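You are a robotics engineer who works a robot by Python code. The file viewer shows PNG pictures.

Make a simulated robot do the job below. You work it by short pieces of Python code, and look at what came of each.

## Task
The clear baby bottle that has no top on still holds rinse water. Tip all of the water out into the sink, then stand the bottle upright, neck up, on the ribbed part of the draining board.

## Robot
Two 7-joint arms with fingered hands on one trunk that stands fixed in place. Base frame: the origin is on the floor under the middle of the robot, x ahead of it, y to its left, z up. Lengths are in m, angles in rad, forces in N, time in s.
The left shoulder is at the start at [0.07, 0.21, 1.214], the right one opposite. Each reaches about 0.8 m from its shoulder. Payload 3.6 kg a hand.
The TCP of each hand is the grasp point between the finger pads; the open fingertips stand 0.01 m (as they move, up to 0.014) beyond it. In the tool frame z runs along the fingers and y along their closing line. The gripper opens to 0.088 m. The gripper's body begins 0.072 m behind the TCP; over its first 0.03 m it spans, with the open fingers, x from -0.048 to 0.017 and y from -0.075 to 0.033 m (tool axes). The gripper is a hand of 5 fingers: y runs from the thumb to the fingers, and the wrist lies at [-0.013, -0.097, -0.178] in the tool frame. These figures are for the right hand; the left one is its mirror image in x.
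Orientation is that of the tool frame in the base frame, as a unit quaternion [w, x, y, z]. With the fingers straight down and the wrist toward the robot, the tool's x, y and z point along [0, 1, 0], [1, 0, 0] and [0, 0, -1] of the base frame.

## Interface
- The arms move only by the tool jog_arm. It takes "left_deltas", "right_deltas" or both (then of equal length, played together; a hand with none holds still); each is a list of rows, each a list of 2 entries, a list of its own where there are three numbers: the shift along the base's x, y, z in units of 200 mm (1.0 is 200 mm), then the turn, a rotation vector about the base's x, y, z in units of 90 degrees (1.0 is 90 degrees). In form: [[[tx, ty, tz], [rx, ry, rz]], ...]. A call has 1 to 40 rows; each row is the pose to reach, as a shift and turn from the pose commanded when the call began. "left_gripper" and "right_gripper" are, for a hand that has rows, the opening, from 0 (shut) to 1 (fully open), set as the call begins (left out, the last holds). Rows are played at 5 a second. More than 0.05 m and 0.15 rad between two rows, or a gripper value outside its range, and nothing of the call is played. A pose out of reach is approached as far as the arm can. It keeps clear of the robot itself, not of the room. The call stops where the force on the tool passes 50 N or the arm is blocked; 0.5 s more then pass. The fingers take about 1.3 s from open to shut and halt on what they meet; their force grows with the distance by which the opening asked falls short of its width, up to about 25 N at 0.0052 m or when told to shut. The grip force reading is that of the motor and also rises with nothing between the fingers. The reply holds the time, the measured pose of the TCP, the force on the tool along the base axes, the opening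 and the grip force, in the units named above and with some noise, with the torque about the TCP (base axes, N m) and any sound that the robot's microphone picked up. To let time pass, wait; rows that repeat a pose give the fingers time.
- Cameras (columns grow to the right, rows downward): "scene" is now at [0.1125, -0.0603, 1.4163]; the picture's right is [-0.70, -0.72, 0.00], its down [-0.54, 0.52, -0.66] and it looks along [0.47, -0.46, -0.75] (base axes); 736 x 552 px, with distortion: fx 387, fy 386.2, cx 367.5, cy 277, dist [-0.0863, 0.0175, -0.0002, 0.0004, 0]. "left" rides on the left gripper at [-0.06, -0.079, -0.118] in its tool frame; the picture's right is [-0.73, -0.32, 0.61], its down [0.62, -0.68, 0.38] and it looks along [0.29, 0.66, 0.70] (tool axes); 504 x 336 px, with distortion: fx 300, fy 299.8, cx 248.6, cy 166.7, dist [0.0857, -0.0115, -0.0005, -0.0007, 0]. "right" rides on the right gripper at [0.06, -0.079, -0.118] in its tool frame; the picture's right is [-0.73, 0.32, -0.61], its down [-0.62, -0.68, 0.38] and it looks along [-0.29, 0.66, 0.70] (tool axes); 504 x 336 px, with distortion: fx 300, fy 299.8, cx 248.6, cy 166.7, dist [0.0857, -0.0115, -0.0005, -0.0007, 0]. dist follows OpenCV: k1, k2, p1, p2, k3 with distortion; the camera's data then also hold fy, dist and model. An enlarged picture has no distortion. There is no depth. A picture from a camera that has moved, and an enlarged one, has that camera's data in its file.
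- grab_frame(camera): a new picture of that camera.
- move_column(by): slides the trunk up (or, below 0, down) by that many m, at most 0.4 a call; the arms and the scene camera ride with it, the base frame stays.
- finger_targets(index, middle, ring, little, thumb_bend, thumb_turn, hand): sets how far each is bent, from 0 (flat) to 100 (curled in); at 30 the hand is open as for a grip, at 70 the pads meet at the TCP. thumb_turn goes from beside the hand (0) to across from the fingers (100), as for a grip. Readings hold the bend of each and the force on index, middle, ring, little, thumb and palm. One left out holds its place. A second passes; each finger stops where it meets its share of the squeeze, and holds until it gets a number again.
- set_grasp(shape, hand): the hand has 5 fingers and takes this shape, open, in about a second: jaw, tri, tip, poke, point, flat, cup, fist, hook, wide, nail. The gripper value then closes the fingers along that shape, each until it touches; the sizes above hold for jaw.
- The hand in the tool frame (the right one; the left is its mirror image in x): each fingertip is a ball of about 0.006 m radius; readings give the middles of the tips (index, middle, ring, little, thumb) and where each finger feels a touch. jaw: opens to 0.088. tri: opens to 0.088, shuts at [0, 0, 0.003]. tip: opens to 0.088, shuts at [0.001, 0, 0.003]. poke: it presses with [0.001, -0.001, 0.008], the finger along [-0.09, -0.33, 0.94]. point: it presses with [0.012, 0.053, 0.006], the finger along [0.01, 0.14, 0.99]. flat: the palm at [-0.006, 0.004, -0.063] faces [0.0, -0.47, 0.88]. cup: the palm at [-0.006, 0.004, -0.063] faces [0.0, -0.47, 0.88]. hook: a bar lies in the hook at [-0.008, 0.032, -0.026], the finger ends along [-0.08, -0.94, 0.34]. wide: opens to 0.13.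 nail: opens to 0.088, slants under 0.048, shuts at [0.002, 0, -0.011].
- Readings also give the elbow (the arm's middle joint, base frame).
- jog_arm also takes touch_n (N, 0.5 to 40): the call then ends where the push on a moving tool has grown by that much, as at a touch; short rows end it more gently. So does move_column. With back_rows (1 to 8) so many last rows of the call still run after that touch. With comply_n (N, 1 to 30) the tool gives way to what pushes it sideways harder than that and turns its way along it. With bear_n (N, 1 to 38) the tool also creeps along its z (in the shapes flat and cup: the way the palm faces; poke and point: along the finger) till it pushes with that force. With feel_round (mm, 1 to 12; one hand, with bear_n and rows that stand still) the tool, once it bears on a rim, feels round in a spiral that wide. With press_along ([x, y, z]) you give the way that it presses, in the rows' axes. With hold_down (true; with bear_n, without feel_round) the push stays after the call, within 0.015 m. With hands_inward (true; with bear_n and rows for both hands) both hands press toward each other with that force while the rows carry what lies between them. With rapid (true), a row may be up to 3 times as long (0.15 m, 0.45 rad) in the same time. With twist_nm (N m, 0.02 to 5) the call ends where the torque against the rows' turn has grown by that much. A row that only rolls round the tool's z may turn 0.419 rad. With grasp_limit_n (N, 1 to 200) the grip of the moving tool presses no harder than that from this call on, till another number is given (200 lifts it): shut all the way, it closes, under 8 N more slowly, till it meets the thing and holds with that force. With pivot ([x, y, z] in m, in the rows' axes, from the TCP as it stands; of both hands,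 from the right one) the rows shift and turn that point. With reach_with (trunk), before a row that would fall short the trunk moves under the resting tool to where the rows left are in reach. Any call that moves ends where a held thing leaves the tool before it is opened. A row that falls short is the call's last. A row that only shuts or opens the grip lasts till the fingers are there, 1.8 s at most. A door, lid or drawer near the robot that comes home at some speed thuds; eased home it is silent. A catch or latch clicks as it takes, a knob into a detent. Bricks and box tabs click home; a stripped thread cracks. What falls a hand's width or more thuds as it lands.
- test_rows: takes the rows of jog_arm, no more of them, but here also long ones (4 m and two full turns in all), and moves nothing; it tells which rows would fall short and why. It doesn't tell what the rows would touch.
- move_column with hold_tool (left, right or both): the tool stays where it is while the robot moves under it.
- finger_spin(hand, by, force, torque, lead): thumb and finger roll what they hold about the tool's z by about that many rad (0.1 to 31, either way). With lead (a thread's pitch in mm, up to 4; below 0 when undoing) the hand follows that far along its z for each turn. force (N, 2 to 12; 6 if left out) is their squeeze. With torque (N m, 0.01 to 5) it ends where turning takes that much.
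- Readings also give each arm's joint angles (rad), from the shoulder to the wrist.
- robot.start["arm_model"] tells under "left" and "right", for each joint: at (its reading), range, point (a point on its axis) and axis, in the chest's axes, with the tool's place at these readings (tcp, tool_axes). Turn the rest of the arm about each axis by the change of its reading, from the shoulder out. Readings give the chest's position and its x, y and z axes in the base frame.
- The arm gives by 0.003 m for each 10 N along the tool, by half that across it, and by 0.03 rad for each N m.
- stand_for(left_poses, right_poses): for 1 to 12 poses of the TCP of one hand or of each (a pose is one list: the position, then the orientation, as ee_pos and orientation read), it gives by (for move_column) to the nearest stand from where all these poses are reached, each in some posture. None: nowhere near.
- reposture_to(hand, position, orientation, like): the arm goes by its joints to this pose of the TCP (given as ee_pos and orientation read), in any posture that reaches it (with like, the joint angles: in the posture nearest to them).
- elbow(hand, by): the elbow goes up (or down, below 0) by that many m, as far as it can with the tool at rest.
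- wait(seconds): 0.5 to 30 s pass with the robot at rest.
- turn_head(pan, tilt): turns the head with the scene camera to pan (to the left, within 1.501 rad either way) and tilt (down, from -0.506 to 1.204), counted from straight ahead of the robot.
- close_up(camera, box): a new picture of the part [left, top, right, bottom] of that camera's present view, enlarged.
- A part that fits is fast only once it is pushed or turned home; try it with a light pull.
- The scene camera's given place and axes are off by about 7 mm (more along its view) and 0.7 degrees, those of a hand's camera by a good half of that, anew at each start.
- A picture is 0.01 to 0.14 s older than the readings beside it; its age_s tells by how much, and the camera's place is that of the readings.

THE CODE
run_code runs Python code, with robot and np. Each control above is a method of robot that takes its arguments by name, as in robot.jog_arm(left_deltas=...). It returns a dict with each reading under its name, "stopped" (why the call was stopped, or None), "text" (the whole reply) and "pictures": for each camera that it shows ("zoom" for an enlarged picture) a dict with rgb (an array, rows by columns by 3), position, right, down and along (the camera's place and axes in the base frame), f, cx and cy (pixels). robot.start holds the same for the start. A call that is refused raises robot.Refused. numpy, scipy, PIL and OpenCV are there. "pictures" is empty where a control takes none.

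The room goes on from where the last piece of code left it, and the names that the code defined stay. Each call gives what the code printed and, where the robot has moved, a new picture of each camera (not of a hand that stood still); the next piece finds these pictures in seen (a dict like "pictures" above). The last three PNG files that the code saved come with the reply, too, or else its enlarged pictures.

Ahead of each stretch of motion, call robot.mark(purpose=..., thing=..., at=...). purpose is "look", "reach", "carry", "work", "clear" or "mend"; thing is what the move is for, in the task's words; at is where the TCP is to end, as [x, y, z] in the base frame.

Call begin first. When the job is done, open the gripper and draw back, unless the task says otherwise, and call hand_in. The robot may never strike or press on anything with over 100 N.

Request:
begin()

```text
The code runs in /workdir/runs/start0.
t: 0.0
left_ee_pos: [0.5655, -0.0524, 1.1557]
left_orientation: [0.0, 0.706, 0.708, -0.001]
left_contact_force: [-0.3, -0.4, 0.2]
left_moment: [0.01, 0.02, 0.02]
left_width: 0.0878
left_grasp_force: 0.1
left_shape: jaw
left_bend: [30.0, 30.0, 30.0, 30.0, 30.0, 97.0]
left_finger forces: [0.0, 0.0, 0.0, 0.0, 0.0, 0.0]
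left_fingertips: [[-0.0047, 0.0491, 0.0015], [0.0087, 0.0497, 0.0033], [0.0232, 0.0498, -0.0005], [0.0363, 0.0477, -0.016], [0.0001, -0.0499, 0.0014]]
left_joint angles: [1.932, 0.169, -1.658, 1.464, 1.302, -1.41, 1.33]
left_elbow: [0.3579, 0.2341, 1.3208]
right_ee_pos: [0.3194, -0.4135, 1.1705]
right_orientation: [-0.001, 0.707, 0.708, 0.0]
right_contact_force: [-0.6, 0.2, -0.9]
right_moment: [0.01, 0.0, -0.05]
right_width: 0.0874
right_grasp_force: 0.0
right_shape: jaw
right_bend: [30.0, 30.0, 30.0, 30.0, 30.0, 97.0]
right_finger forces: [0.1, 0.0, 0.0, 0.0, 0.1, 0.0]
right_fingertips: [[0.0052, 0.0497, 0.0014], [-0.0087, 0.0496, 0.0031], [-0.0226, 0.0495, 0.0004], [-0.0352, 0.048, -0.016], [-0.0004, -0.0501, 0.0014]]
right_joint angles: [0.864, 2.365, -0.707, 2.313, 2.026, -0.827, 0.18]
right_elbow: [-0.0735, -0.4411, 1.3669]
trunk travel left (down, up): [-0.75, 0.19]
chest position: [0.0023, -0.0005, 1.2148]
chest axes: [[1.0, 0.0, -0.0018], [0.0, 1.0, 0.0015], [0.0018, -0.0015, 1.0]]
head pan, tilt: [-0.771, 0.85]
at 0 s; pictures: scene, right, left
```

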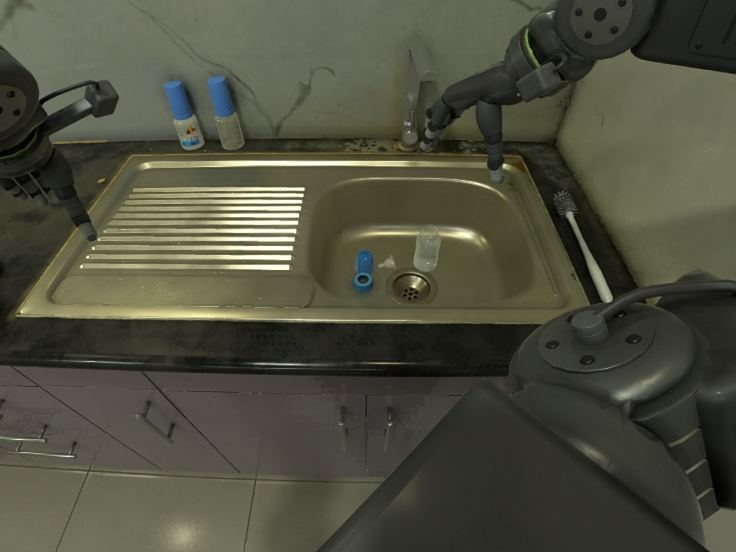

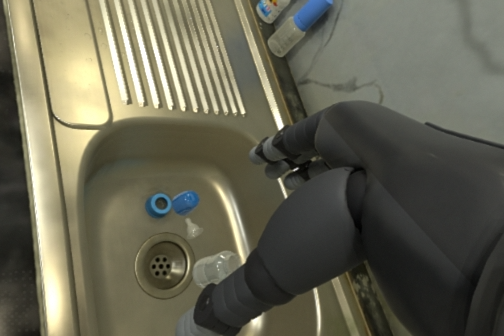

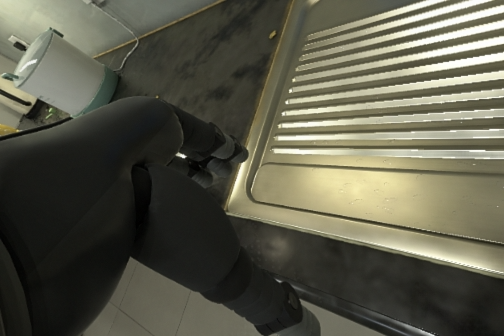

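```python
import json
s=robot.start
print(s.keys())
for k,v in s['pictures'].items():
    print(k,{a:(b if a!='rgb' else b.shape) for a,b in v.items()})
print(s['arm_model'])
z=robot.close_up(camera='scene',box=[340,200,480,305])
print(z['text'])
z2=robot.close_up(camera='right',box=[130,180,280,310])
print({a:(b if a!='rgb' else b.shape) for a,b in z2['pictures']['zoom'].items()})
```

```text
dict_keys(['stopped', 'text', 't', 'left_ee_pos', 'left_orientation', 'left_contact_force', 'left_moment', 'left_width', 'left_grasp_force', 'left_shape', 'left_bend', 'left_finger forces', 'left_fingertips', 'left_joint angles', 'left_elbow', 'right_ee_pos', 'right_orientation', 'right_contact_force', 'right_moment', 'right_width', 'right_grasp_force', 'right_shape', 'right_bend', 'right_finger forces', 'right_fingertips', 'right_joint angles', 'right_elbow', 'trunk travel left (down, up)', 'chest position', 'chest axes', 'head pan, tilt', 'pictures', 'arm_model'])
scene {'position': array([ 0.1125, -0.0603,  1.4163]), 'right': array([-6.968e-01, -7.173e-01,  2.000e-04]), 'down': array([-0.5404,  0.5247, -0.6578]), 'along': array([ 0.4717, -0.4584, -0.7532]), 'f': 387.0, 'cx': 367.5, 'cy': 277.0, 'fy': 386.2, 'dist': array([-0.0863,  0.0175, -0.0002,  0.0004,  0.    ]), 'model': 'radial', 'age_s': 0.028, 'rgb': (552, 736, 3)}
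right {'position': array([ 0.2398, -0.3539,  1.2883]), 'right': array([ 0.3241, -0.7254,  0.6072]), 'down': array([-0.6812, -0.6244, -0.3823]), 'along': array([ 0.6565, -0.2897, -0.6966]), 'f': 300.0, 'cx': 248.6, 'cy': 166.7, 'fy': 299.8, 'dist': array([ 0.0857, -0.0115, -0.0005, -0.0007,  0.    ]), 'model': 'radial', 'age_s': 0.042, 'rgb': (336, 504, 3)}
left {'position': array([ 0.4879, -0.1126,  1.2741]), 'right': array([-0.3231, -0.726 , -0.6071]), 'down': array([-0.6825,  0.6232, -0.382 ]), 'along': array([ 0.6557,  0.2908, -0.6968]), 'f': 300.0, 'cx': 248.6, 'cy': 166.7, 'fy': 299.8, 'dist': array([ 0.0857, -0.0115, -0.0005, -0.0007,  0.    ]), 'model': 'radial', 'age_s': 0.02, 'rgb': (336, 504, 3)}
{'left': {'at': [1.93138, 0.16912, -1.65754, 1.46451, 1.30149, -1.4111, 1.33064], 'range': [[-1.15192, 2.96706], [-0.40143, 2.56563], [-2.56563, 2.56563], [0.03491, 2.51327], [-2.86234, 2.86234], [-1.41372, 1.41372], [-3.00197, 3.00197]], 'point': [[0.0678, 0.1442, 0.0001], [0.0678, 0.2121, 0.0], [0.1526, 0.2276, 0.0321], [0.356, 0.2353, 0.1065], [0.4086, 0.1539, 0.1183], [0.4648, -0.036, 0.1217], [0.4981, -0.036, 0.0778]], 'axis': [[0.0, -1.0, 0.0015], [-0.3546, 0.0014, 0.935], [-0.9217, -0.1688, -0.3493], [0.3396, 0.084, -0.9368], [-0.2842, 0.9586, -0.0171], [-0.774, -0.2399, -0.586], [-0.6039, 0.0011, 0.7971]], 'slides': [False, False, False, False, False, False, False], 'tcp': [0.5622, -0.0488, -0.0559], 'tool_axes': [[-0.001, 1.0, -0.0021], [1.0, 0.001, 0.0026], [0.0026, -0.0021, -1.0]]}, 'right': {'at': [0.86464, 2.36475, -0.70686, 2.31204, 2.02685, -0.82764, 0.17994], 'range': [[-1.15192, 2.96706], [-0.40143, 2.56563], [-2.56563, 2.56563], [0.03491, 2.51327], [-2.86234, 2.86234], [-1.41372, 1.41372], [-3.00197, 3.00197]], 'point': [[0.0678, -0.1406, 0.0005], [0.0678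, -0.2085, 0.0006], [0.0178, -0.2729, 0.0432], [-0.0745, -0.4368, 0.1509], [0.0222, -0.4487, 0.1569], [0.2175, -0.4226, 0.1367], [0.2507, -0.4227, 0.0929]], 'axis': [[0.0, -1.0, 0.0015], [-0.6476, -0.0011, -0.762], [-0.5434, -0.7003, 0.4628], [0.0143, 0.5435, 0.8393], [0.986, 0.1316, -0.102], [0.1427, -0.9836, 0.1099], [0.6039, -0.0015, -0.7971]], 'slides': [False, False, False, False, False, False, False], 'tcp': [0.3148, -0.4103, -0.0409], 'tool_axes': [[-0.0001, 1.0, -0.0019], [1.0, 0.0001, 0.0026], [0.0026, -0.0019, -1.0]]}}
5.18 times; it has an f, cx and cy of its own
{'position': array([ 0.2398, -0.3539,  1.2883]), 'right': array([ 0.3241, -0.7254,  0.6072]), 'down': array([-0.6812, -0.6244, -0.3823]), 'along': array([ 0.6565, -0.2897, -0.6966]), 'f': 779.8, 'cx': 363.1, 'cy': -34.4, 'age_s': 0.042, 'rgb': (332, 504, 3)}
at 0 s; pictures: 002_zoom.png, 003_zoom.png
```

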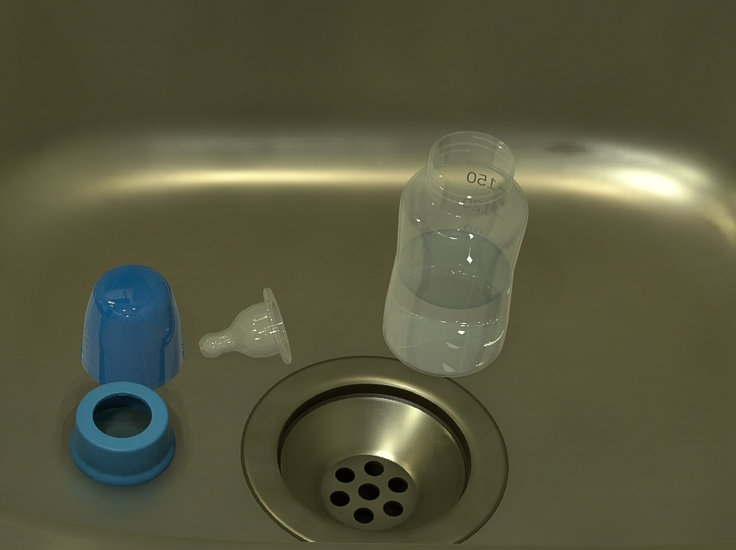

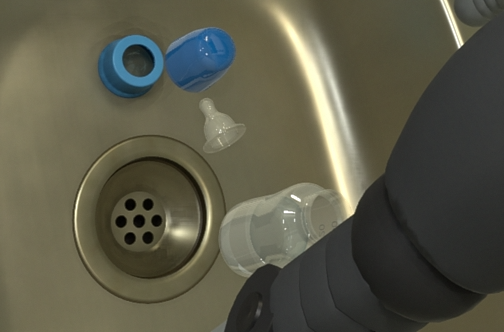

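```python
import cv2
from PIL import Image
from scipy.spatial.transform import Rotation as Rot
np.set_printoptions(precision=4,suppress=True)
def ray(c,u,v):
    fy=c.get('fy',c['f'])
    if 'dist' in c:
        K=np.array([[c['f'],0,c['cx']],[0,fy,c['cy']],[0,0,1]])
        x,y=cv2.undistortPoints(np.array([[[u,v]]],float),K,np.array(c['dist']))[0,0]
    else:
        x,y=(u-c['cx'])/c['f'],(v-c['cy'])/fy
    d=x*np.array(c['right'])+y*np.array(c['down'])+np.array(c['along'])
    return np.array(c['position']),d/np.linalg.norm(d)
def onz(c,u,v,z):
    o,d=ray(c,u,v); return o+d*(z-o[2])/d[2]
def tri(*obs):
    A=np.zeros((3,3));b=np.zeros(3);rs=[]
    for c,u,v in obs:
        o,d=ray(c,u,v);M=np.eye(3)-np.outer(d,d);A+=M;b+=M@o;rs.append((o,d))
    p=np.linalg.solve(A,b)
    return p,[round(float(np.linalg.norm(np.cross(p-o,d))),4) for o,d in rs]
def proj(c,P):
    P=np.atleast_2d(P)-np.array(c['position'])
    X=np.stack([P@np.array(c['right']),P@np.array(c['down']),P@np.array(c['along'])],1)
    K=np.array([[c['f'],0,c['cx']],[0,c.get('fy',c['f']),c['cy']],[0,0,1]])
    return cv2.projectPoints(X,np.zeros(3),np.zeros(3),K,np.array(c.get('dist',np.zeros(5))))[0][:,0]
S0=s['pictures']['scene'];R0=s['pictures']['right'];L0=s['pictures']['left']
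zs=z['pictures']['zoom'];zr=z2['pictures']['zoom']
print('drain',tri((zs,368,492),(zr,139,221)))
print('ring top',tri((zs,122,415),(zr,139,60)))
print('teat tip',tri((zs,208,347),(zr,206,104)))
print('neck',tri((zs,471,154),(zr,330,216)))
za=robot.close_up(camera='scene',box=[60,150,330,330])['pictures']['zoom']
zb=robot.close_up(camera='right',box=[70,0,290,146])['pictures']['zoom']
zc=robot.close_up(camera='left',box=[220,10,504,230])['pictures']['zoom']
```

```text
drain (array([ 0.4341, -0.5132,  0.7297]), [0.0036, 0.0036])
ring top (array([ 0.5152, -0.4419,  0.7704]), [0.0036, 0.0036])
teat tip (array([ 0.5267, -0.5063,  0.7553]), [0.0038, 0.0038])
neck (array([ 0.4531, -0.5796,  0.872 ]), [0.0042, 0.0042])
at 0 s; pictures: 004_zoom.png, 005_zoom.png, 006_zoom.png
```

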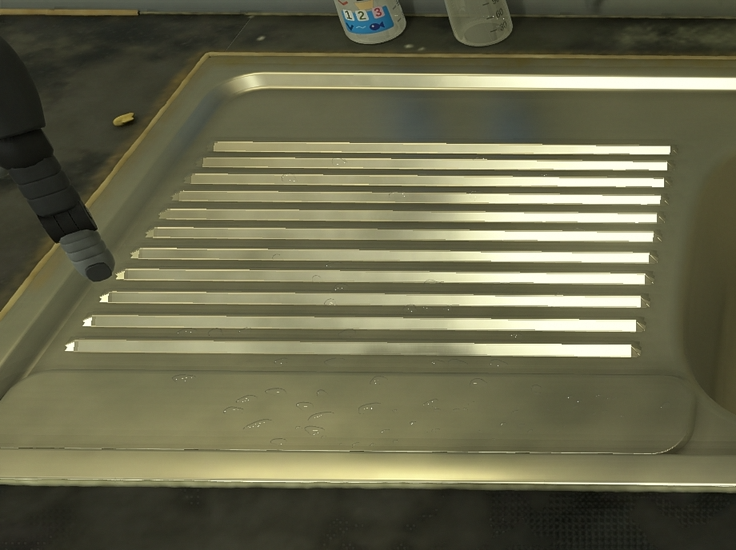

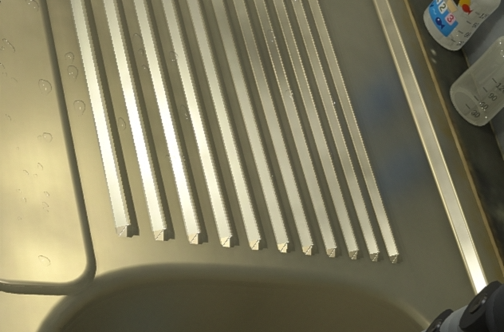

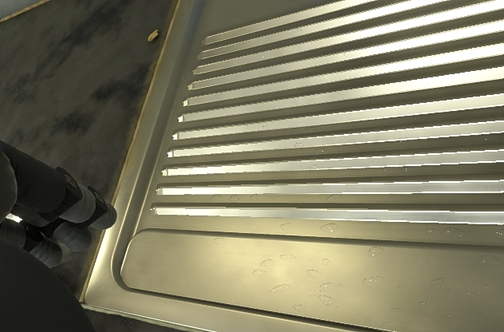

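```python
print('near right',tri((za,634,351),(zb,122,229)))
print('far right',tri((za,670,150),(zb,394,255)))
print('near left',tri((za,74,346),(zc,158,211)))
print('far left',tri((za,216,146),(zc,208,40)))
print('crumb',tri((za,124,119),(zc,125,36)))
for n,uv in dict(sinkFL=(15,316),sinkBL=(131,155),sinkBR=(521,155),sinkFR=(590,310),frontedge1=(100,368),frontedge2=(500,375),basinBL=(325,185),basinBR=(510,185),basinL=(308,250),basinF=(420,306),basinB=(420,178),basinR=(550,260),tapbase=(409,148),wallBR=(556,143),wallB=(300,139),wallR=(640,290),brush=(565,203)).items():
    print(n,onz(S0,*uv,0.905))
Image.fromarray(S0['rgb']).resize((1472,1104),Image.LANCZOS).save('s0.png')
zt=robot.close_up(camera='scene',box=[350,20,530,190])['pictures']['zoom']
Image.fromarray(zt['rgb']).save('tap.png')
```

```text
near right (array([ 0.5482, -0.2903,  0.8976]), [0.0034, 0.0034])
far right (array([ 0.7221, -0.4578,  0.8939]), [0.0042, 0.0042])
near left (array([ 0.8301, -0.0091,  0.8998]), [0.0046, 0.0046])
far left (array([ 0.9488, -0.1704,  0.9314]), [0.0034, 0.0034])
crumb (array([ 0.9847, -0.1149,  0.975 ]), [0.014, 0.014])
sinkFL [0.7908 0.1256 0.905 ]
sinkBL [ 1.1536 -0.2262  0.905 ]
sinkBR [ 0.4564 -0.9286  0.905 ]
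sinkFR [ 0.1201 -0.5877  0.905 ]
frontedge1 [0.5831 0.0461 0.905 ]
frontedge2 [ 0.1625 -0.3776  0.905 ]
basinBL [ 0.6947 -0.4937  0.905 ]
basinBR [ 0.4068 -0.7953  0.905 ]
basinL [ 0.5586 -0.3384  0.905 ]
basinF [ 0.3267 -0.3893  0.905 ]
basinB [ 0.5648 -0.6667  0.905 ]
basinR [ 0.2263 -0.6443  0.905 ]
tapbase [ 0.6695 -0.7468  0.905 ]
wallBR [ 0.4237 -1.0534  0.905 ]
wallB [ 0.8975 -0.5781  0.905 ]
wallR [ 0.0738 -0.6969  0.905 ]
brush [ 0.2873 -0.828   0.905 ]
at 0 s; pictures: s0.png, tap.png
```

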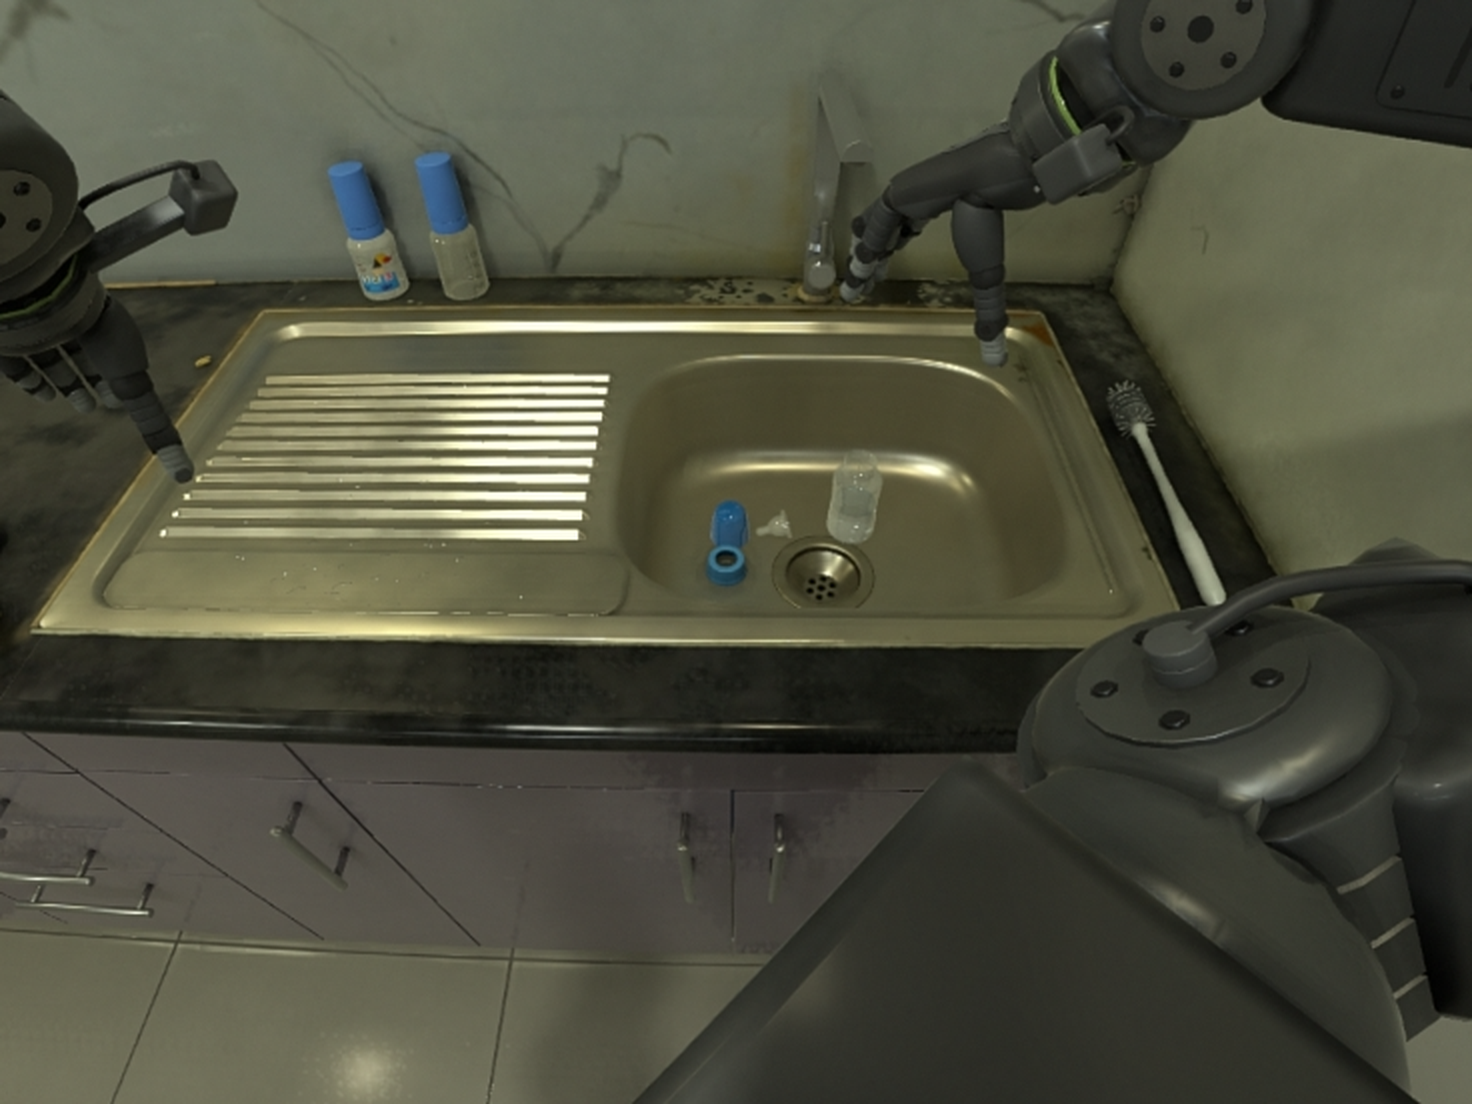

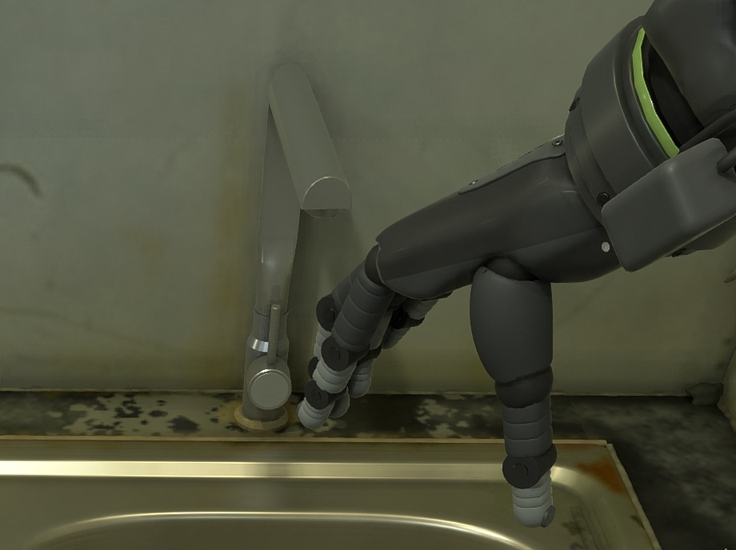

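```python
A_=np.array([0.7071,0.7071,0]);B_=np.array([0.7071,-0.7071,0]);Z_=np.array([0,0,1.])
def ab(p): p=np.array(p);return np.array([p@A_,p@B_,p[2]])
def W(a,b,z): return a*A_+b*B_+z*Z_
# tap
base=onz(zt,265,412,0.905);print('tap base',ab(base))
o,d=ray(zt,288,78); t=((base-o)@B_)/(d@B_); top=o+t*d; print('tap top',ab(top))
o,d=ray(zt,326,195); t=((top-o)@A_)/(d@A_); print('spout end (same a)',ab(o+t*d), 'same z',ab(onz(zt,326,195,top[2])))
zz=robot.close_up(camera='scene',box=[385,217,470,281])['pictures']['zoom']
print(zz['f'],zz['cx'],zz['cy'],zz['rgb'].shape)
im=zz['rgb'].astype(float); im=np.clip((im-40)*2.0,0,255).astype(np.uint8)
Image.fromarray(im).resize((im.shape[1]*2,im.shape[0]*2),Image.LANCZOS).save('b.png')
zr2=robot.close_up(camera='right',box=[180,235,270,295])['pictures']['zoom']
im=zr2['rgb'];Image.fromarray(im).resize((im.shape[1]*2,im.shape[0]*2),Image.LANCZOS).save('b2.png')
```

```text
tap base [-0.0559  1.0161  0.905 ]
tap top [-0.0513  1.0161  1.1515]
spout end (same a) [-0.0513  0.7632  1.1729] same z [-0.059   0.8194  1.1515]
3295.5 -146.3 516.1 (550, 736, 3)
at 0 s; pictures: b.png, b2.png
```

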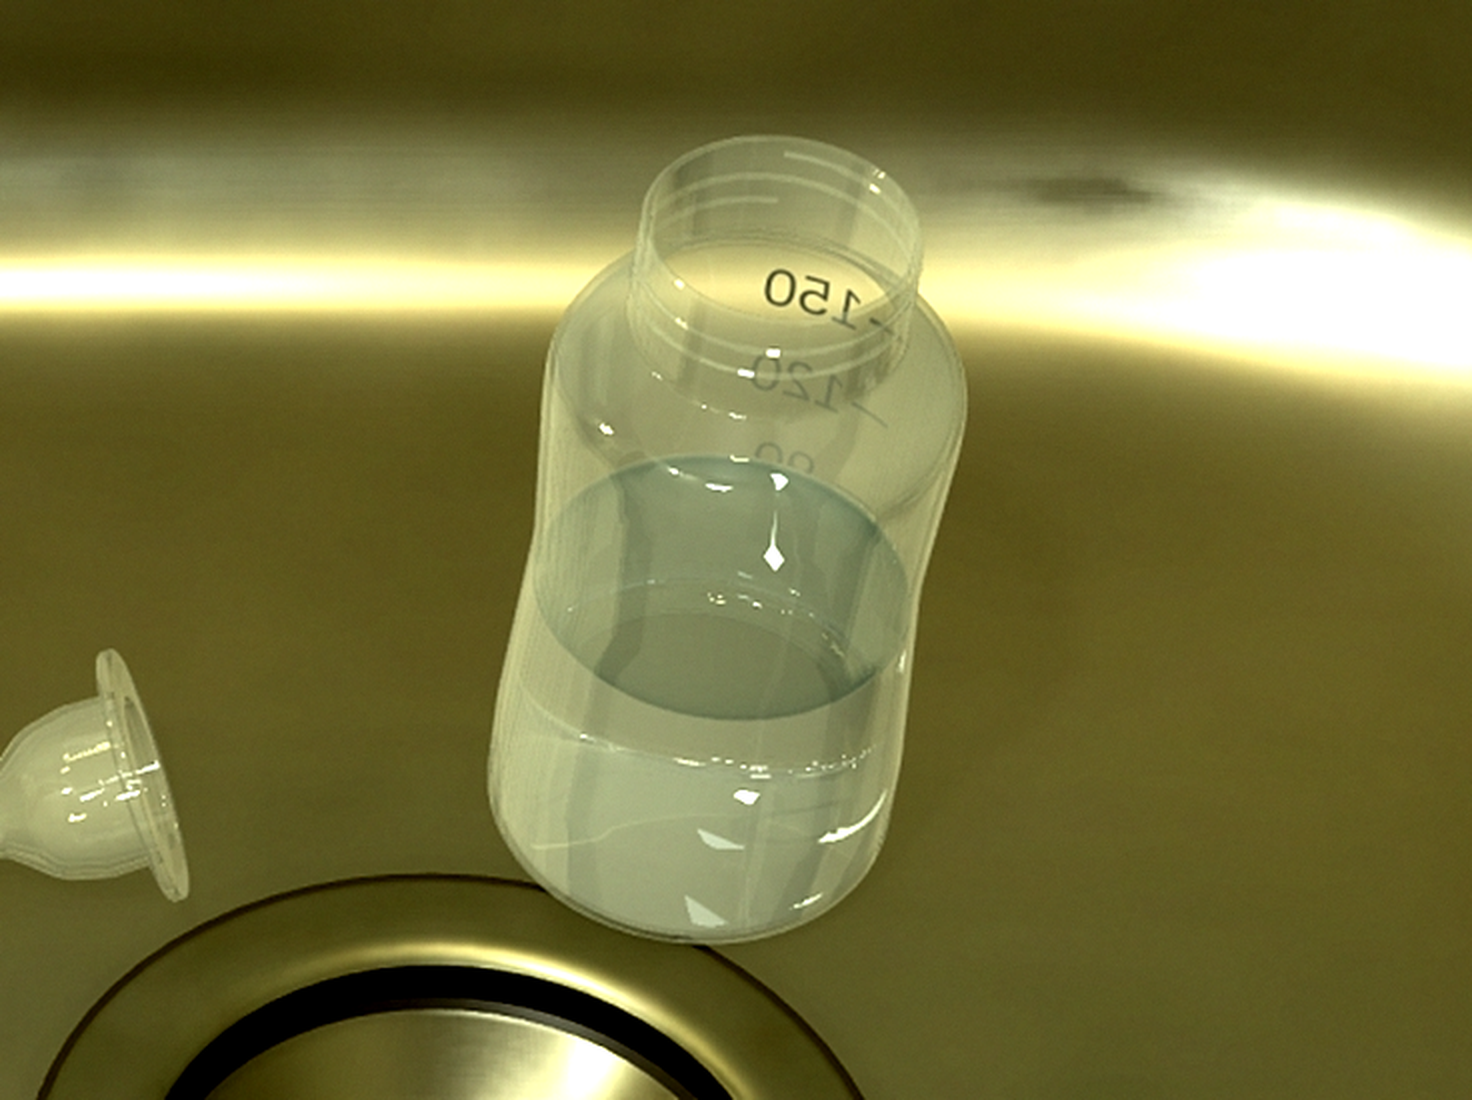

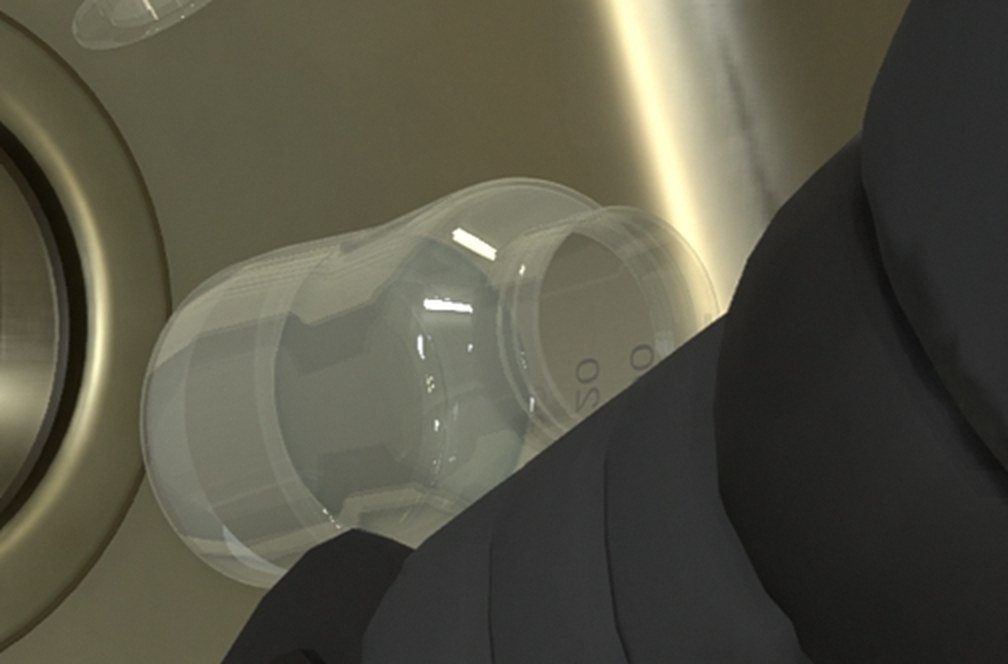

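```python
top,r=tri((zz,391.5,114),(zr2,313,162));print(top,r,ab(top))
def onaxis(c,u,v,xy):
    o,d=ray(c,u,v); t=((xy-o[:2])@d[:2])/(d[:2]@d[:2]); return o+t*d
T=onz(zz,391.5,114,top[2]);print('scene only',T,ab(T))
for n,(u,v,w) in dict(top=(783,228,275),shoulder=(755,385,420),water=(722,588,385),base=(692,795,405)).items():
    p=onaxis(zz,u/2,v/2,T[:2]); dep=(p-zz['position'])@zz['along']; print(n,p,'dia',w/2/zz['f']*dep*0.99)
T2=onz(zr2,313,162,top[2]);print('right only',T2,ab(T2))
prof=[(0,0.022),(0.002,0.025),(0.006,0.027),(0.03,0.027),(0.052,0.0245),(0.075,0.0265),(0.086,0.0265),(0.094,0.023),(0.099,0.0175),(0.116,0.0172)]
def overlay(c,xy,zb,name,sc=2,prof=prof):
    im=np.array(Image.fromarray(c['rgb']).resize((c['rgb'].shape[1]*sc,c['rgb'].shape[0]*sc),Image.LANCZOS))
    th=np.linspace(0,2*np.pi,73)
    for h,r in prof:
        P=np.stack([xy[0]+r*np.cos(th),xy[1]+r*np.sin(th),0*th+zb+h],1)
        for u,v in proj(c,P): cv2.circle(im,(int((u+.5)*sc),int((v+.5)*sc)),1,(255,0,0),-1)
    Image.fromarray(im).save(name)
overlay(zz,T[:2],top[2]-0.116,'o1.png');overlay(zr2,T2[:2],top[2]-0.116,'o2.png')
```

```text
[ 0.4558 -0.5839  0.8653] [0.0035, 0.0035] [-0.0906  0.7351  0.8653]
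scene only [ 0.4596 -0.5839  0.8653] [-0.0879  0.7378  0.8653]
top [ 0.4596 -0.5839  0.8653] dia 0.03381802307508011
shoulder [ 0.4598 -0.5837  0.8386] dia 0.052920893746871873
water [ 0.4598 -0.5838  0.8022] dia 0.050098652302897076
base [ 0.4594 -0.584   0.7626] dia 0.0545117166495941
right only [ 0.4521 -0.5843  0.8653] [-0.0935  0.7328  0.8653]
at 0 s; pictures: o1.png, o2.png
```

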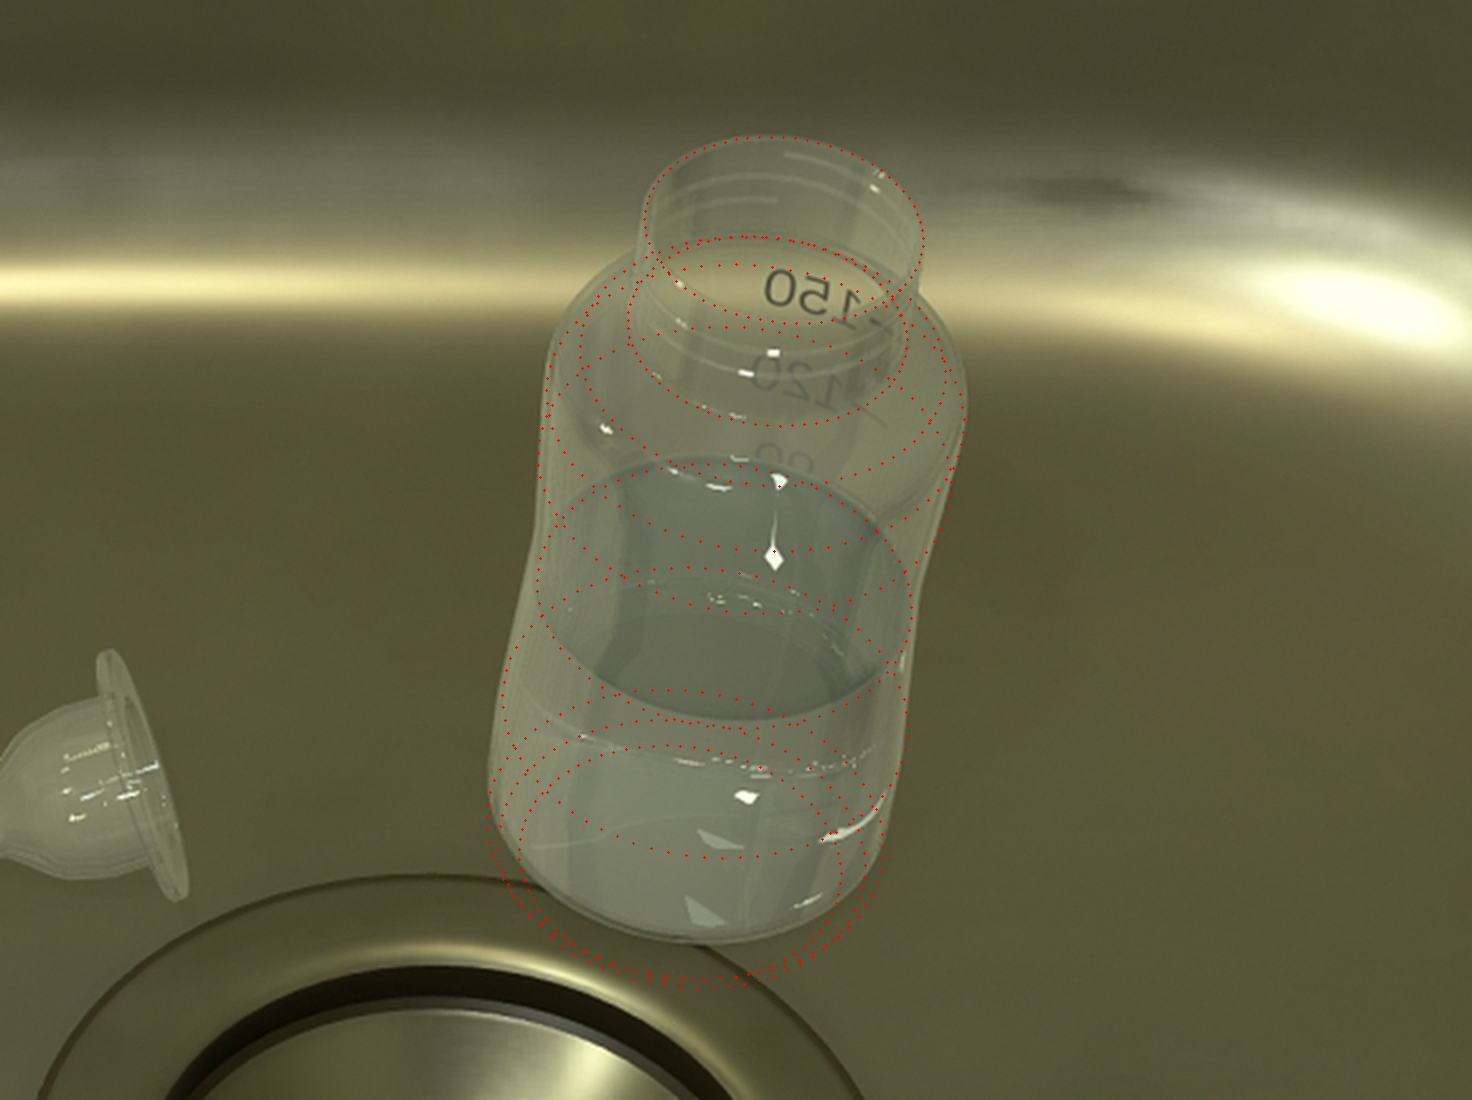

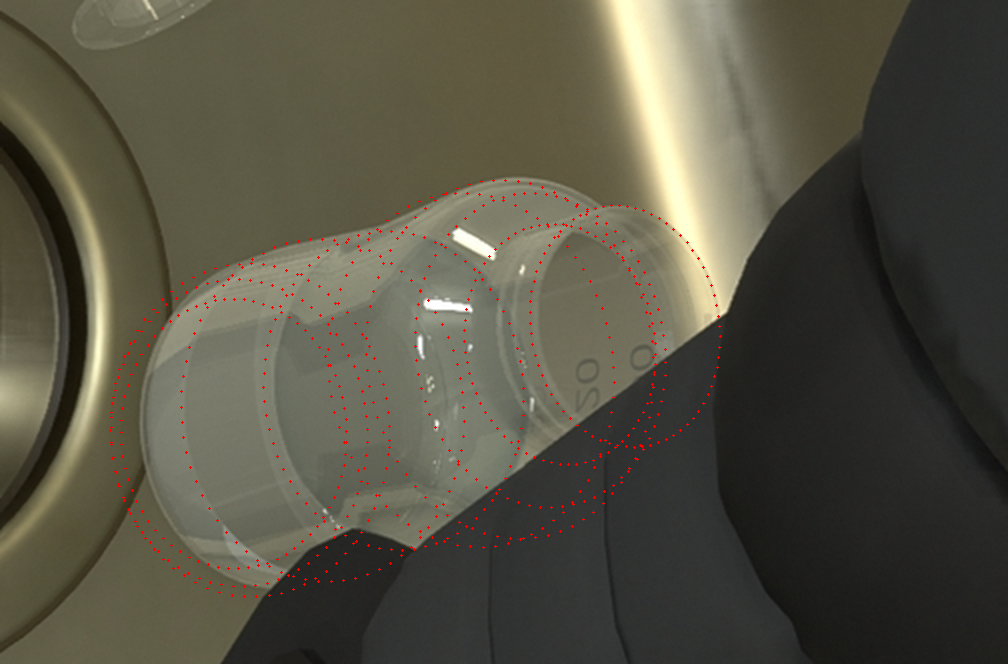

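```python
for uv in [(84,190),(88,160),(100,135),(130,120),(200,120),(240,135),(262,165),(285,225),(310,300),(86,250),(92,320),(68,250),(45,250),(38,250),(17,150)]:
    print(uv,ab(onz(R0,*uv,0.898)))
print()
for uv in [(308,250),(312,215),(325,190),(360,178),(420,178),(480,181),(510,195),(530,230),(543,265),(540,290),(520,302),(315,285),(335,300)]:
    print(uv,ab(onz(S0,*uv,0.898)))
M=s['arm_model']['right']
q0=np.array(M['at']);PT=np.array(M['point']);AX=np.array(M['axis']);AX/=np.linalg.norm(AX,axis=1)[:,None];RG=np.array(M['range'])
TCP0=np.array(M['tcp']);RT0=np.array(M['tool_axes']).T
CP=np.array(s['chest position']);CR=np.array(s['chest axes']).T
def fk(q,cp=None):
    cp=CP if cp is None else cp
    R=np.eye(3);t=np.zeros(3);pts=[];axs=[]
    for i in range(7):
        pts.append(R@PT[i]+t);axs.append(R@AX[i])
        Ri=Rot.from_rotvec(AX[i]*(q[i]-q0[i])).as_matrix()
        t=t+R@(PT[i]-Ri@PT[i]);R=R@Ri
    p=R@TCP0+t
    return CR@p+cp,CR@R@RT0,np.array(pts)@CR.T+cp,np.array(axs)@CR.T
p,R,pts,axs=fk(q0);print(p,R,pts,[ab(x) for x in pts])
def Rq(q): return Rot.from_quat([q[1],q[2],q[3],q[0]]).as_matrix()
def qR(R): x=Rot.from_matrix(R).as_quat();return [x[3],x[0],x[1],x[2]]
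def grasp_R(theta,yaw):
    th=np.radians(theta);y_=np.radians(yaw)
    f=np.cos(y_)*B_+np.sin(y_)*A_
    zt_=f*np.cos(th)-Z_*np.sin(th); xt=f*np.sin(th)+Z_*np.cos(th)
    return np.stack([xt,np.cross(zt_,xt),zt_],1)
def ik(p,R,q,cp=None,it=60,pref=None):
    q=q.copy()
    for k in range(it):
        pp,RR,pts,axs=fk(q,cp)
        e=np.r_[p-pp,0.3*Rot.from_matrix(R@RR.T).as_rotvec()]
        J=np.vstack([np.cross(axs,pp-pts).T,0.3*axs.T])
        Ji=J.T@np.linalg.inv(J@J.T+1e-5*np.eye(6))
        dq=Ji@e
        if pref is not None and k<it-8: dq+=(np.eye(7)-Ji@J)@pref(q)
        n=np.abs(dq).max()
        if n>0.3:dq*=0.3/n
        q=np.clip(q+dq,RG[:,0],RG[:,1])
        if pref is None and np.linalg.norm(e)<1e-5:break
    return q,np.linalg.norm(e)
def path(p0,R0_,p1,R1,n):
    rv=Rot.from_matrix(R1@R0_.T).as_rotvec()
    return [(p0+(p1-p0)*k/n,Rot.from_rotvec(rv*k/n).as_matrix()@R0_) for k in range(1,n+1)]
pS=np.array(s['right_ee_pos']);RS=Rq(s['right_orientation'])
G=np.array([0.455,-0.584,0.81])
for th in (40,45,50):
  for yaw in (-10,0,15,30):
    Rg=grasp_R(th,yaw);q=q0.copy()
    for p,R in path(pS,RS,G,Rg,20): q,e=ik(p,R,q)
    _,_,pts,_=fk(q)
    print(th,yaw,q.round(2),round(e,4),'elbow',ab(pts[3]).round(3),'wrist',ab(pts[5]).round(3))
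```

```text
(84, 190) [0.046  0.5197 0.898 ]
(88, 160) [0.0853 0.5292 0.898 ]
(100, 135) [0.1213 0.5483 0.898 ]
(130, 120) [0.1476 0.5923 0.898 ]
(200, 120) [0.1573 0.7148 0.898 ]
(240, 135) [0.1308 0.7976 0.898 ]
(262, 165) [0.0667 0.8306 0.898 ]
(285, 225) [-0.0548  0.8402  0.898 ]
(310, 300) [-0.1864  0.8413  0.898 ]
(86, 250) [-0.0251  0.5131  0.898 ]
(92, 320) [-0.0979  0.5107  0.898 ]
(68, 250) [-0.021   0.4964  0.898 ]
(45, 250) [-0.0161  0.4768  0.898 ]
(38, 250) [-0.0147  0.4712  0.898 ]
(17, 150) [0.099  0.4625 0.898 ]

(308, 250) [0.1574 0.6413 0.898 ]
(312, 215) [0.1612 0.7444 0.898 ]
(325, 190) [0.1419 0.8313 0.898 ]
(360, 178) [0.0651 0.8784 0.898 ]
(420, 178) [-0.0735  0.881   0.898 ]
(480, 181) [-0.2118  0.8732  0.898 ]
(510, 195) [-0.2699  0.822   0.898 ]
(530, 230) [-0.2839  0.7062  0.898 ]
(543, 265) [-0.2827  0.6092  0.898 ]
(540, 290) [-0.2599  0.5488  0.898 ]
(520, 302) [-0.2173  0.5218  0.898 ]
(315, 285) [0.135  0.5548 0.898 ]
(335, 300) [0.0976 0.5222 0.898 ]
[ 0.317  -0.4107  1.1727] [[-0.0001  1.      0.0008]
 [ 1.      0.0001 -0.0004]
 [-0.0004  0.0008 -1.    ]] [[ 0.0701 -0.1411  1.215 ]
 [ 0.0701 -0.209   1.215 ]
 [ 0.0202 -0.2735  1.2576]
 [-0.0719 -0.4375  1.3652]
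 [ 0.0248 -0.4494  1.371 ]
 [ 0.22   -0.4233  1.3505]
 [ 0.2532 -0.4233  1.3066]] [array([-0.0502,  0.1493,  1.215 ]), array([-0.0982,  0.1974,  1.215 ]), array([-0.1791,  0.2076,  1.2576]), array([-0.3602,  0.2585,  1.3652]), array([-0.3003,  0.3353,  1.371 ]), array([-0.1437,  0.4549,  1.3505]), array([-0.1203,  0.4784,  1.3066])]
40 -10 [ 0.29  0.3   0.27  1.21 -0.83 -1.41  2.58] 0.0002 elbow [-0.089  0.343  0.944] wrist [0.029 0.609 0.915]
40 0 [ 0.17  0.71 -0.25  1.34 -0.3  -1.41  2.83] 0.0344 elbow [-0.188  0.382  0.985] wrist [0.006 0.59  0.915]
40 15 [ 0.13  1.01 -0.57  1.47 -0.07 -1.33  3.  ] 0.0 elbow [-0.243  0.409  1.043] wrist [-0.035  0.57   0.915]
40 30 [-0.01  1.13 -0.54  1.53 -0.12 -1.06  3.  ] 0.0 elbow [-0.273  0.406  1.07 ] wrist [-0.08   0.561  0.915]
45 -10 [ 0.41  0.84 -0.62  1.24  0.06 -1.41  3.  ] 0.0993 elbow [-0.175  0.428  1.025] wrist [0.031 0.614 0.931]
45 0 [ 0.36  0.95 -0.71  1.34  0.1  -1.41  3.  ] 0.0517 elbow [-0.204  0.429  1.042] wrist [0.006 0.598 0.928]
45 15 [ 0.28  1.09 -0.77  1.47  0.1  -1.34  3.  ] 0.0 elbow [-0.24   0.428  1.068] wrist [-0.033  0.579  0.927]
45 30 [ 0.2   1.22 -0.82  1.53  0.04 -1.08  3.  ] 0.0001 elbow [-0.266  0.427  1.096] wrist [-0.075  0.57   0.927]
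50 -10 [ 0.6   0.95 -0.95  1.22  0.34 -1.41  3.  ] 0.0915 elbow [-0.176  0.452  1.06 ] wrist [0.029 0.624 0.941]
50 0 [ 0.54  1.03 -0.97  1.33  0.32 -1.41  3.  ] 0.0456 elbow [-0.201  0.449  1.07 ] wrist [0.006 0.609 0.939]
50 15 [ 0.5   1.16 -1.06  1.46  0.28 -1.33  3.  ] 0.0005 elbow [-0.232  0.447  1.094] wrist [-0.03   0.59   0.938]
50 30 [ 0.56  1.29 -1.25  1.53  0.21 -1.08  3.  ] 0.0023 elbow [-0.253  0.448  1.124] wrist [-0.069  0.579  0.938]
at 0 s; pictures: none, as the robot has not moved
```

```python
from scipy.optimize import least_squares
def swivel(q,cp=None):
    _,_,pts,_=fk(q,cp);sh,el,wr=pts[1],pts[3],pts[5]
    n=(wr-sh)/np.linalg.norm(wr-sh);dn=-Z_+n*(n@Z_);dn/=np.linalg.norm(dn);rt=np.cross(n,Z_);rt/=np.linalg.norm(rt)
    e=el-sh;return np.degrees(np.arctan2(e@rt,e@dn))
def iks(p,R,sw,q,cp=None):
    def f(q):
        pp,RR,_,_=fk(q,cp)
        return np.r_[p-pp,0.3*Rot.from_matrix(R@RR.T).as_rotvec(),0.003*((swivel(q,cp)-sw+180)%360-180)]
    r=least_squares(f,q);return r.x,np.linalg.norm(r.fun)
def sdf_counter(P):
    # distance of a point to counter with basin (rounded rect a -0.283..0.158, b 0.513..0.875, r 0.1)
    a,b,z=ab(P);cx,cy,hx,hy,r=-0.0625,0.694,0.2205,0.181,0.10
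    dx,dy=abs(a-cx)-(hx-r),abs(b-cy)-(hy-r)
    d=np.hypot(max(dx,0),max(dy,0))+min(max(dx,dy),0)-r  # <0 in basin
    h=z-0.905
    if d<0: return min(np.hypot(-d,max(h,0)),z-0.758)
    if b<0.375: return np.hypot(0.375-b,max(h,0))
    return h
def clear(q,cp=None):
    p,R,pts,_=fk(q,cp)
    fa=min(sdf_counter(pts[3]+(pts[5]-pts[3])*t) for t in np.linspace(0,1,15))
    return fa
for th,yaw in [(40,0),(40,15),(45,5),(45,15),(50,10),(50,20),(50,30)]:
    Rg=grasp_R(th,yaw);print('theta',th,'yaw',yaw)
    q=np.array([0.5,1.16,-1.06,1.46,0.28,-1.33,3.])
    for sw in (60,80,100,120,140,160):
        q,e=iks(G,Rg,sw,q);_,_,pts,_=fk(q)
        print('  ',sw,q.round(2),round(e,4),'el',ab(pts[3]).round(2),'clear',round(clear(q),3))
print(swivel(q0))
```

```text
theta 40 yaw 0
   60 [ 0.19  0.75 -0.32  1.34 -0.24 -1.52  2.88] 0.0 el [-0.19  0.39  0.99] clear 0.038
   80 [ 0.34  0.94 -0.72  1.34  0.02 -1.54  3.1 ] 0.0 el [-0.2   0.43  1.04] clear 0.054
   100 [ 0.67  1.05 -1.28  1.34  0.28 -1.51  3.32] 0.0 el [-0.19  0.46  1.08] clear 0.067
   120 [ 1.09  1.05 -1.92  1.34  0.53 -1.42  3.52] 0.0 el [-0.17  0.48  1.12] clear 0.074
   140 [ 1.4   0.92 -2.46  1.34  0.76 -1.29  3.7 ] 0.0 el [-0.13  0.5   1.16] clear 0.076
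   160 [ 1.55  0.74 -2.85  1.34  0.98 -1.12  3.86] 0.0 el [-0.07  0.5   1.18] clear 0.077
theta 40 yaw 15
   60 [-0.02  0.76 -0.14  1.47 -0.3  -1.27  2.71] 0.0 el [-0.23  0.36  0.99] clear 0.028
   80 [ 0.09  0.97 -0.49  1.47 -0.11 -1.32  2.96] 0.0 el [-0.24  0.4   1.03] clear 0.041
   100 [ 0.41  1.14 -1.03  1.47  0.09 -1.32  3.2 ] 0.0 el [-0.24  0.44  1.08] clear 0.051
   120 [ 0.98  1.17 -1.82  1.47  0.28 -1.28  3.45] 0.0 el [-0.21  0.47  1.13] clear 0.056
   140 [ 1.41  1.05 -2.48  1.47  0.45 -1.2   3.68] 0.0 el [-0.16  0.49  1.17] clear 0.058
   160 [ 1.59  0.84 -2.88  1.47  0.61 -1.07  3.91] 0.0 el [-0.11  0.5   1.19] clear 0.058
theta 45 yaw 5
   60 [ 0.14  0.77 -0.26  1.39 -0.18 -1.47  2.74] 0.0 el [-0.2   0.39  1.  ] clear 0.047
   80 [ 0.29  0.97 -0.65  1.39  0.07 -1.49  2.97] 0.0 el [-0.22  0.42  1.04] clear 0.063
   100 [ 0.64  1.1  -1.22  1.39  0.31 -1.44  3.2 ] 0.0 el [-0.21  0.46  1.09] clear 0.075
   120 [ 1.12  1.1  -1.93  1.39  0.54 -1.35  3.41] 0.0 el [-0.18  0.48  1.13] clear 0.08
   140 [ 1.46  0.97 -2.5   1.39  0.75 -1.21  3.6 ] 0.0 el [-0.14  0.5   1.17] clear 0.082
   160 [ 1.61  0.77 -2.88  1.39  0.94 -1.04  3.76] 0.0 el [-0.09  0.5   1.19] clear 0.082
theta 45 yaw 15
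   60 [ 0.01  0.78 -0.14  1.47 -0.21 -1.32  2.62] 0.0 el [-0.23  0.37  0.99] clear 0.041
   80 [ 0.13  0.99 -0.5   1.47 -0.01 -1.34  2.87] 0.0 el [-0.24  0.41  1.04] clear 0.055
   100 [ 0.46  1.16 -1.06  1.47  0.19 -1.32  3.11] 0.0 el [-0.23  0.44  1.09] clear 0.065
   120 [ 1.05  1.18 -1.87  1.47  0.37 -1.26  3.35] 0.0 el [-0.21  0.47  1.14] clear 0.07
   140 [ 1.47  1.05 -2.51  1.47  0.55 -1.15  3.58] 0.0 el [-0.16  0.5   1.17] clear 0.07
   160 [ 1.63  0.84 -2.91  1.47  0.7  -1.01  3.8 ] 0.0 el [-0.11  0.5   1.2 ] clear 0.07
theta 50 yaw 10
   60 [ 0.11  0.79 -0.21  1.42 -0.11 -1.44  2.6 ] 0.0 el [-0.21  0.39  1.  ] clear 0.056
   80 [ 0.25  1.   -0.59  1.42  0.12 -1.44  2.83] 0.0 el [-0.23  0.42  1.05] clear 0.072
   100 [ 0.61  1.14 -1.17  1.42  0.34 -1.38  3.06] 0.0 el [-0.22  0.45  1.1 ] clear 0.084
   120 [ 1.14  1.14 -1.93  1.42  0.55 -1.28  3.28] 0.0 el [-0.19  0.48  1.14] clear 0.089
   140 [ 1.51  1.01 -2.53  1.42  0.74 -1.14  3.47] 0.0 el [-0.15  0.5   1.18] clear 0.089
   160 [ 1.66  0.8  -2.92  1.42  0.92 -0.97  3.65] 0.0 el [-0.1   0.51  1.21] clear 0.089
theta 50 yaw 20
   60 [-0.01  0.79 -0.1   1.49 -0.13 -1.28  2.46] 0.0 el [-0.23  0.37  1.  ] clear 0.051
   80 [ 0.09  1.01 -0.43  1.49  0.05 -1.29  2.72] 0.0 el [-0.25  0.41  1.05] clear 0.065
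   100 [ 0.42  1.19 -1.    1.49  0.23 -1.26  2.97] 0.0 el [-0.24  0.44  1.1 ] clear 0.076
   120 [ 1.07  1.22 -1.87  1.49  0.4  -1.18  3.21] 0.0 el [-0.22  0.47  1.14] clear 0.079
   140 [ 1.53  1.08 -2.55  1.49  0.55 -1.07  3.45] 0.0 el [-0.17  0.49  1.18] clear 0.079
   160 [ 1.69  0.87 -2.95  1.49  0.68 -0.93  3.68] 0.0 el [-0.12  0.5   1.21] clear 0.079
theta 50 yaw 30
   60 [-0.11  0.78  0.02  1.53 -0.11 -1.11  2.31] 0.0 el [-0.25  0.35  1.  ] clear 0.049
   80 [-0.06  1.01 -0.28  1.53  0.02 -1.12  2.59] 0.0 el [-0.27  0.39  1.04] clear 0.062
   100 [ 0.21  1.22 -0.78  1.53  0.14 -1.1   2.86] 0.0 el [-0.26  0.43  1.1 ] clear 0.071
   120 [ 0.95  1.29 -1.75  1.53  0.26 -1.05  3.14] 0.0 el [-0.24  0.46  1.15] clear 0.074
   140 [ 1.54  1.16 -2.56  1.53  0.36 -0.98  3.41] 0.0 el [-0.2   0.49  1.19] clear 0.074
   160 [ 1.71  0.94 -2.97  1.53  0.44 -0.88  3.7 ] 0.0 el [-0.14  0.5   1.21] clear 0.074
108.89967768348177
at 0 s; pictures: none, as the robot has not moved
```

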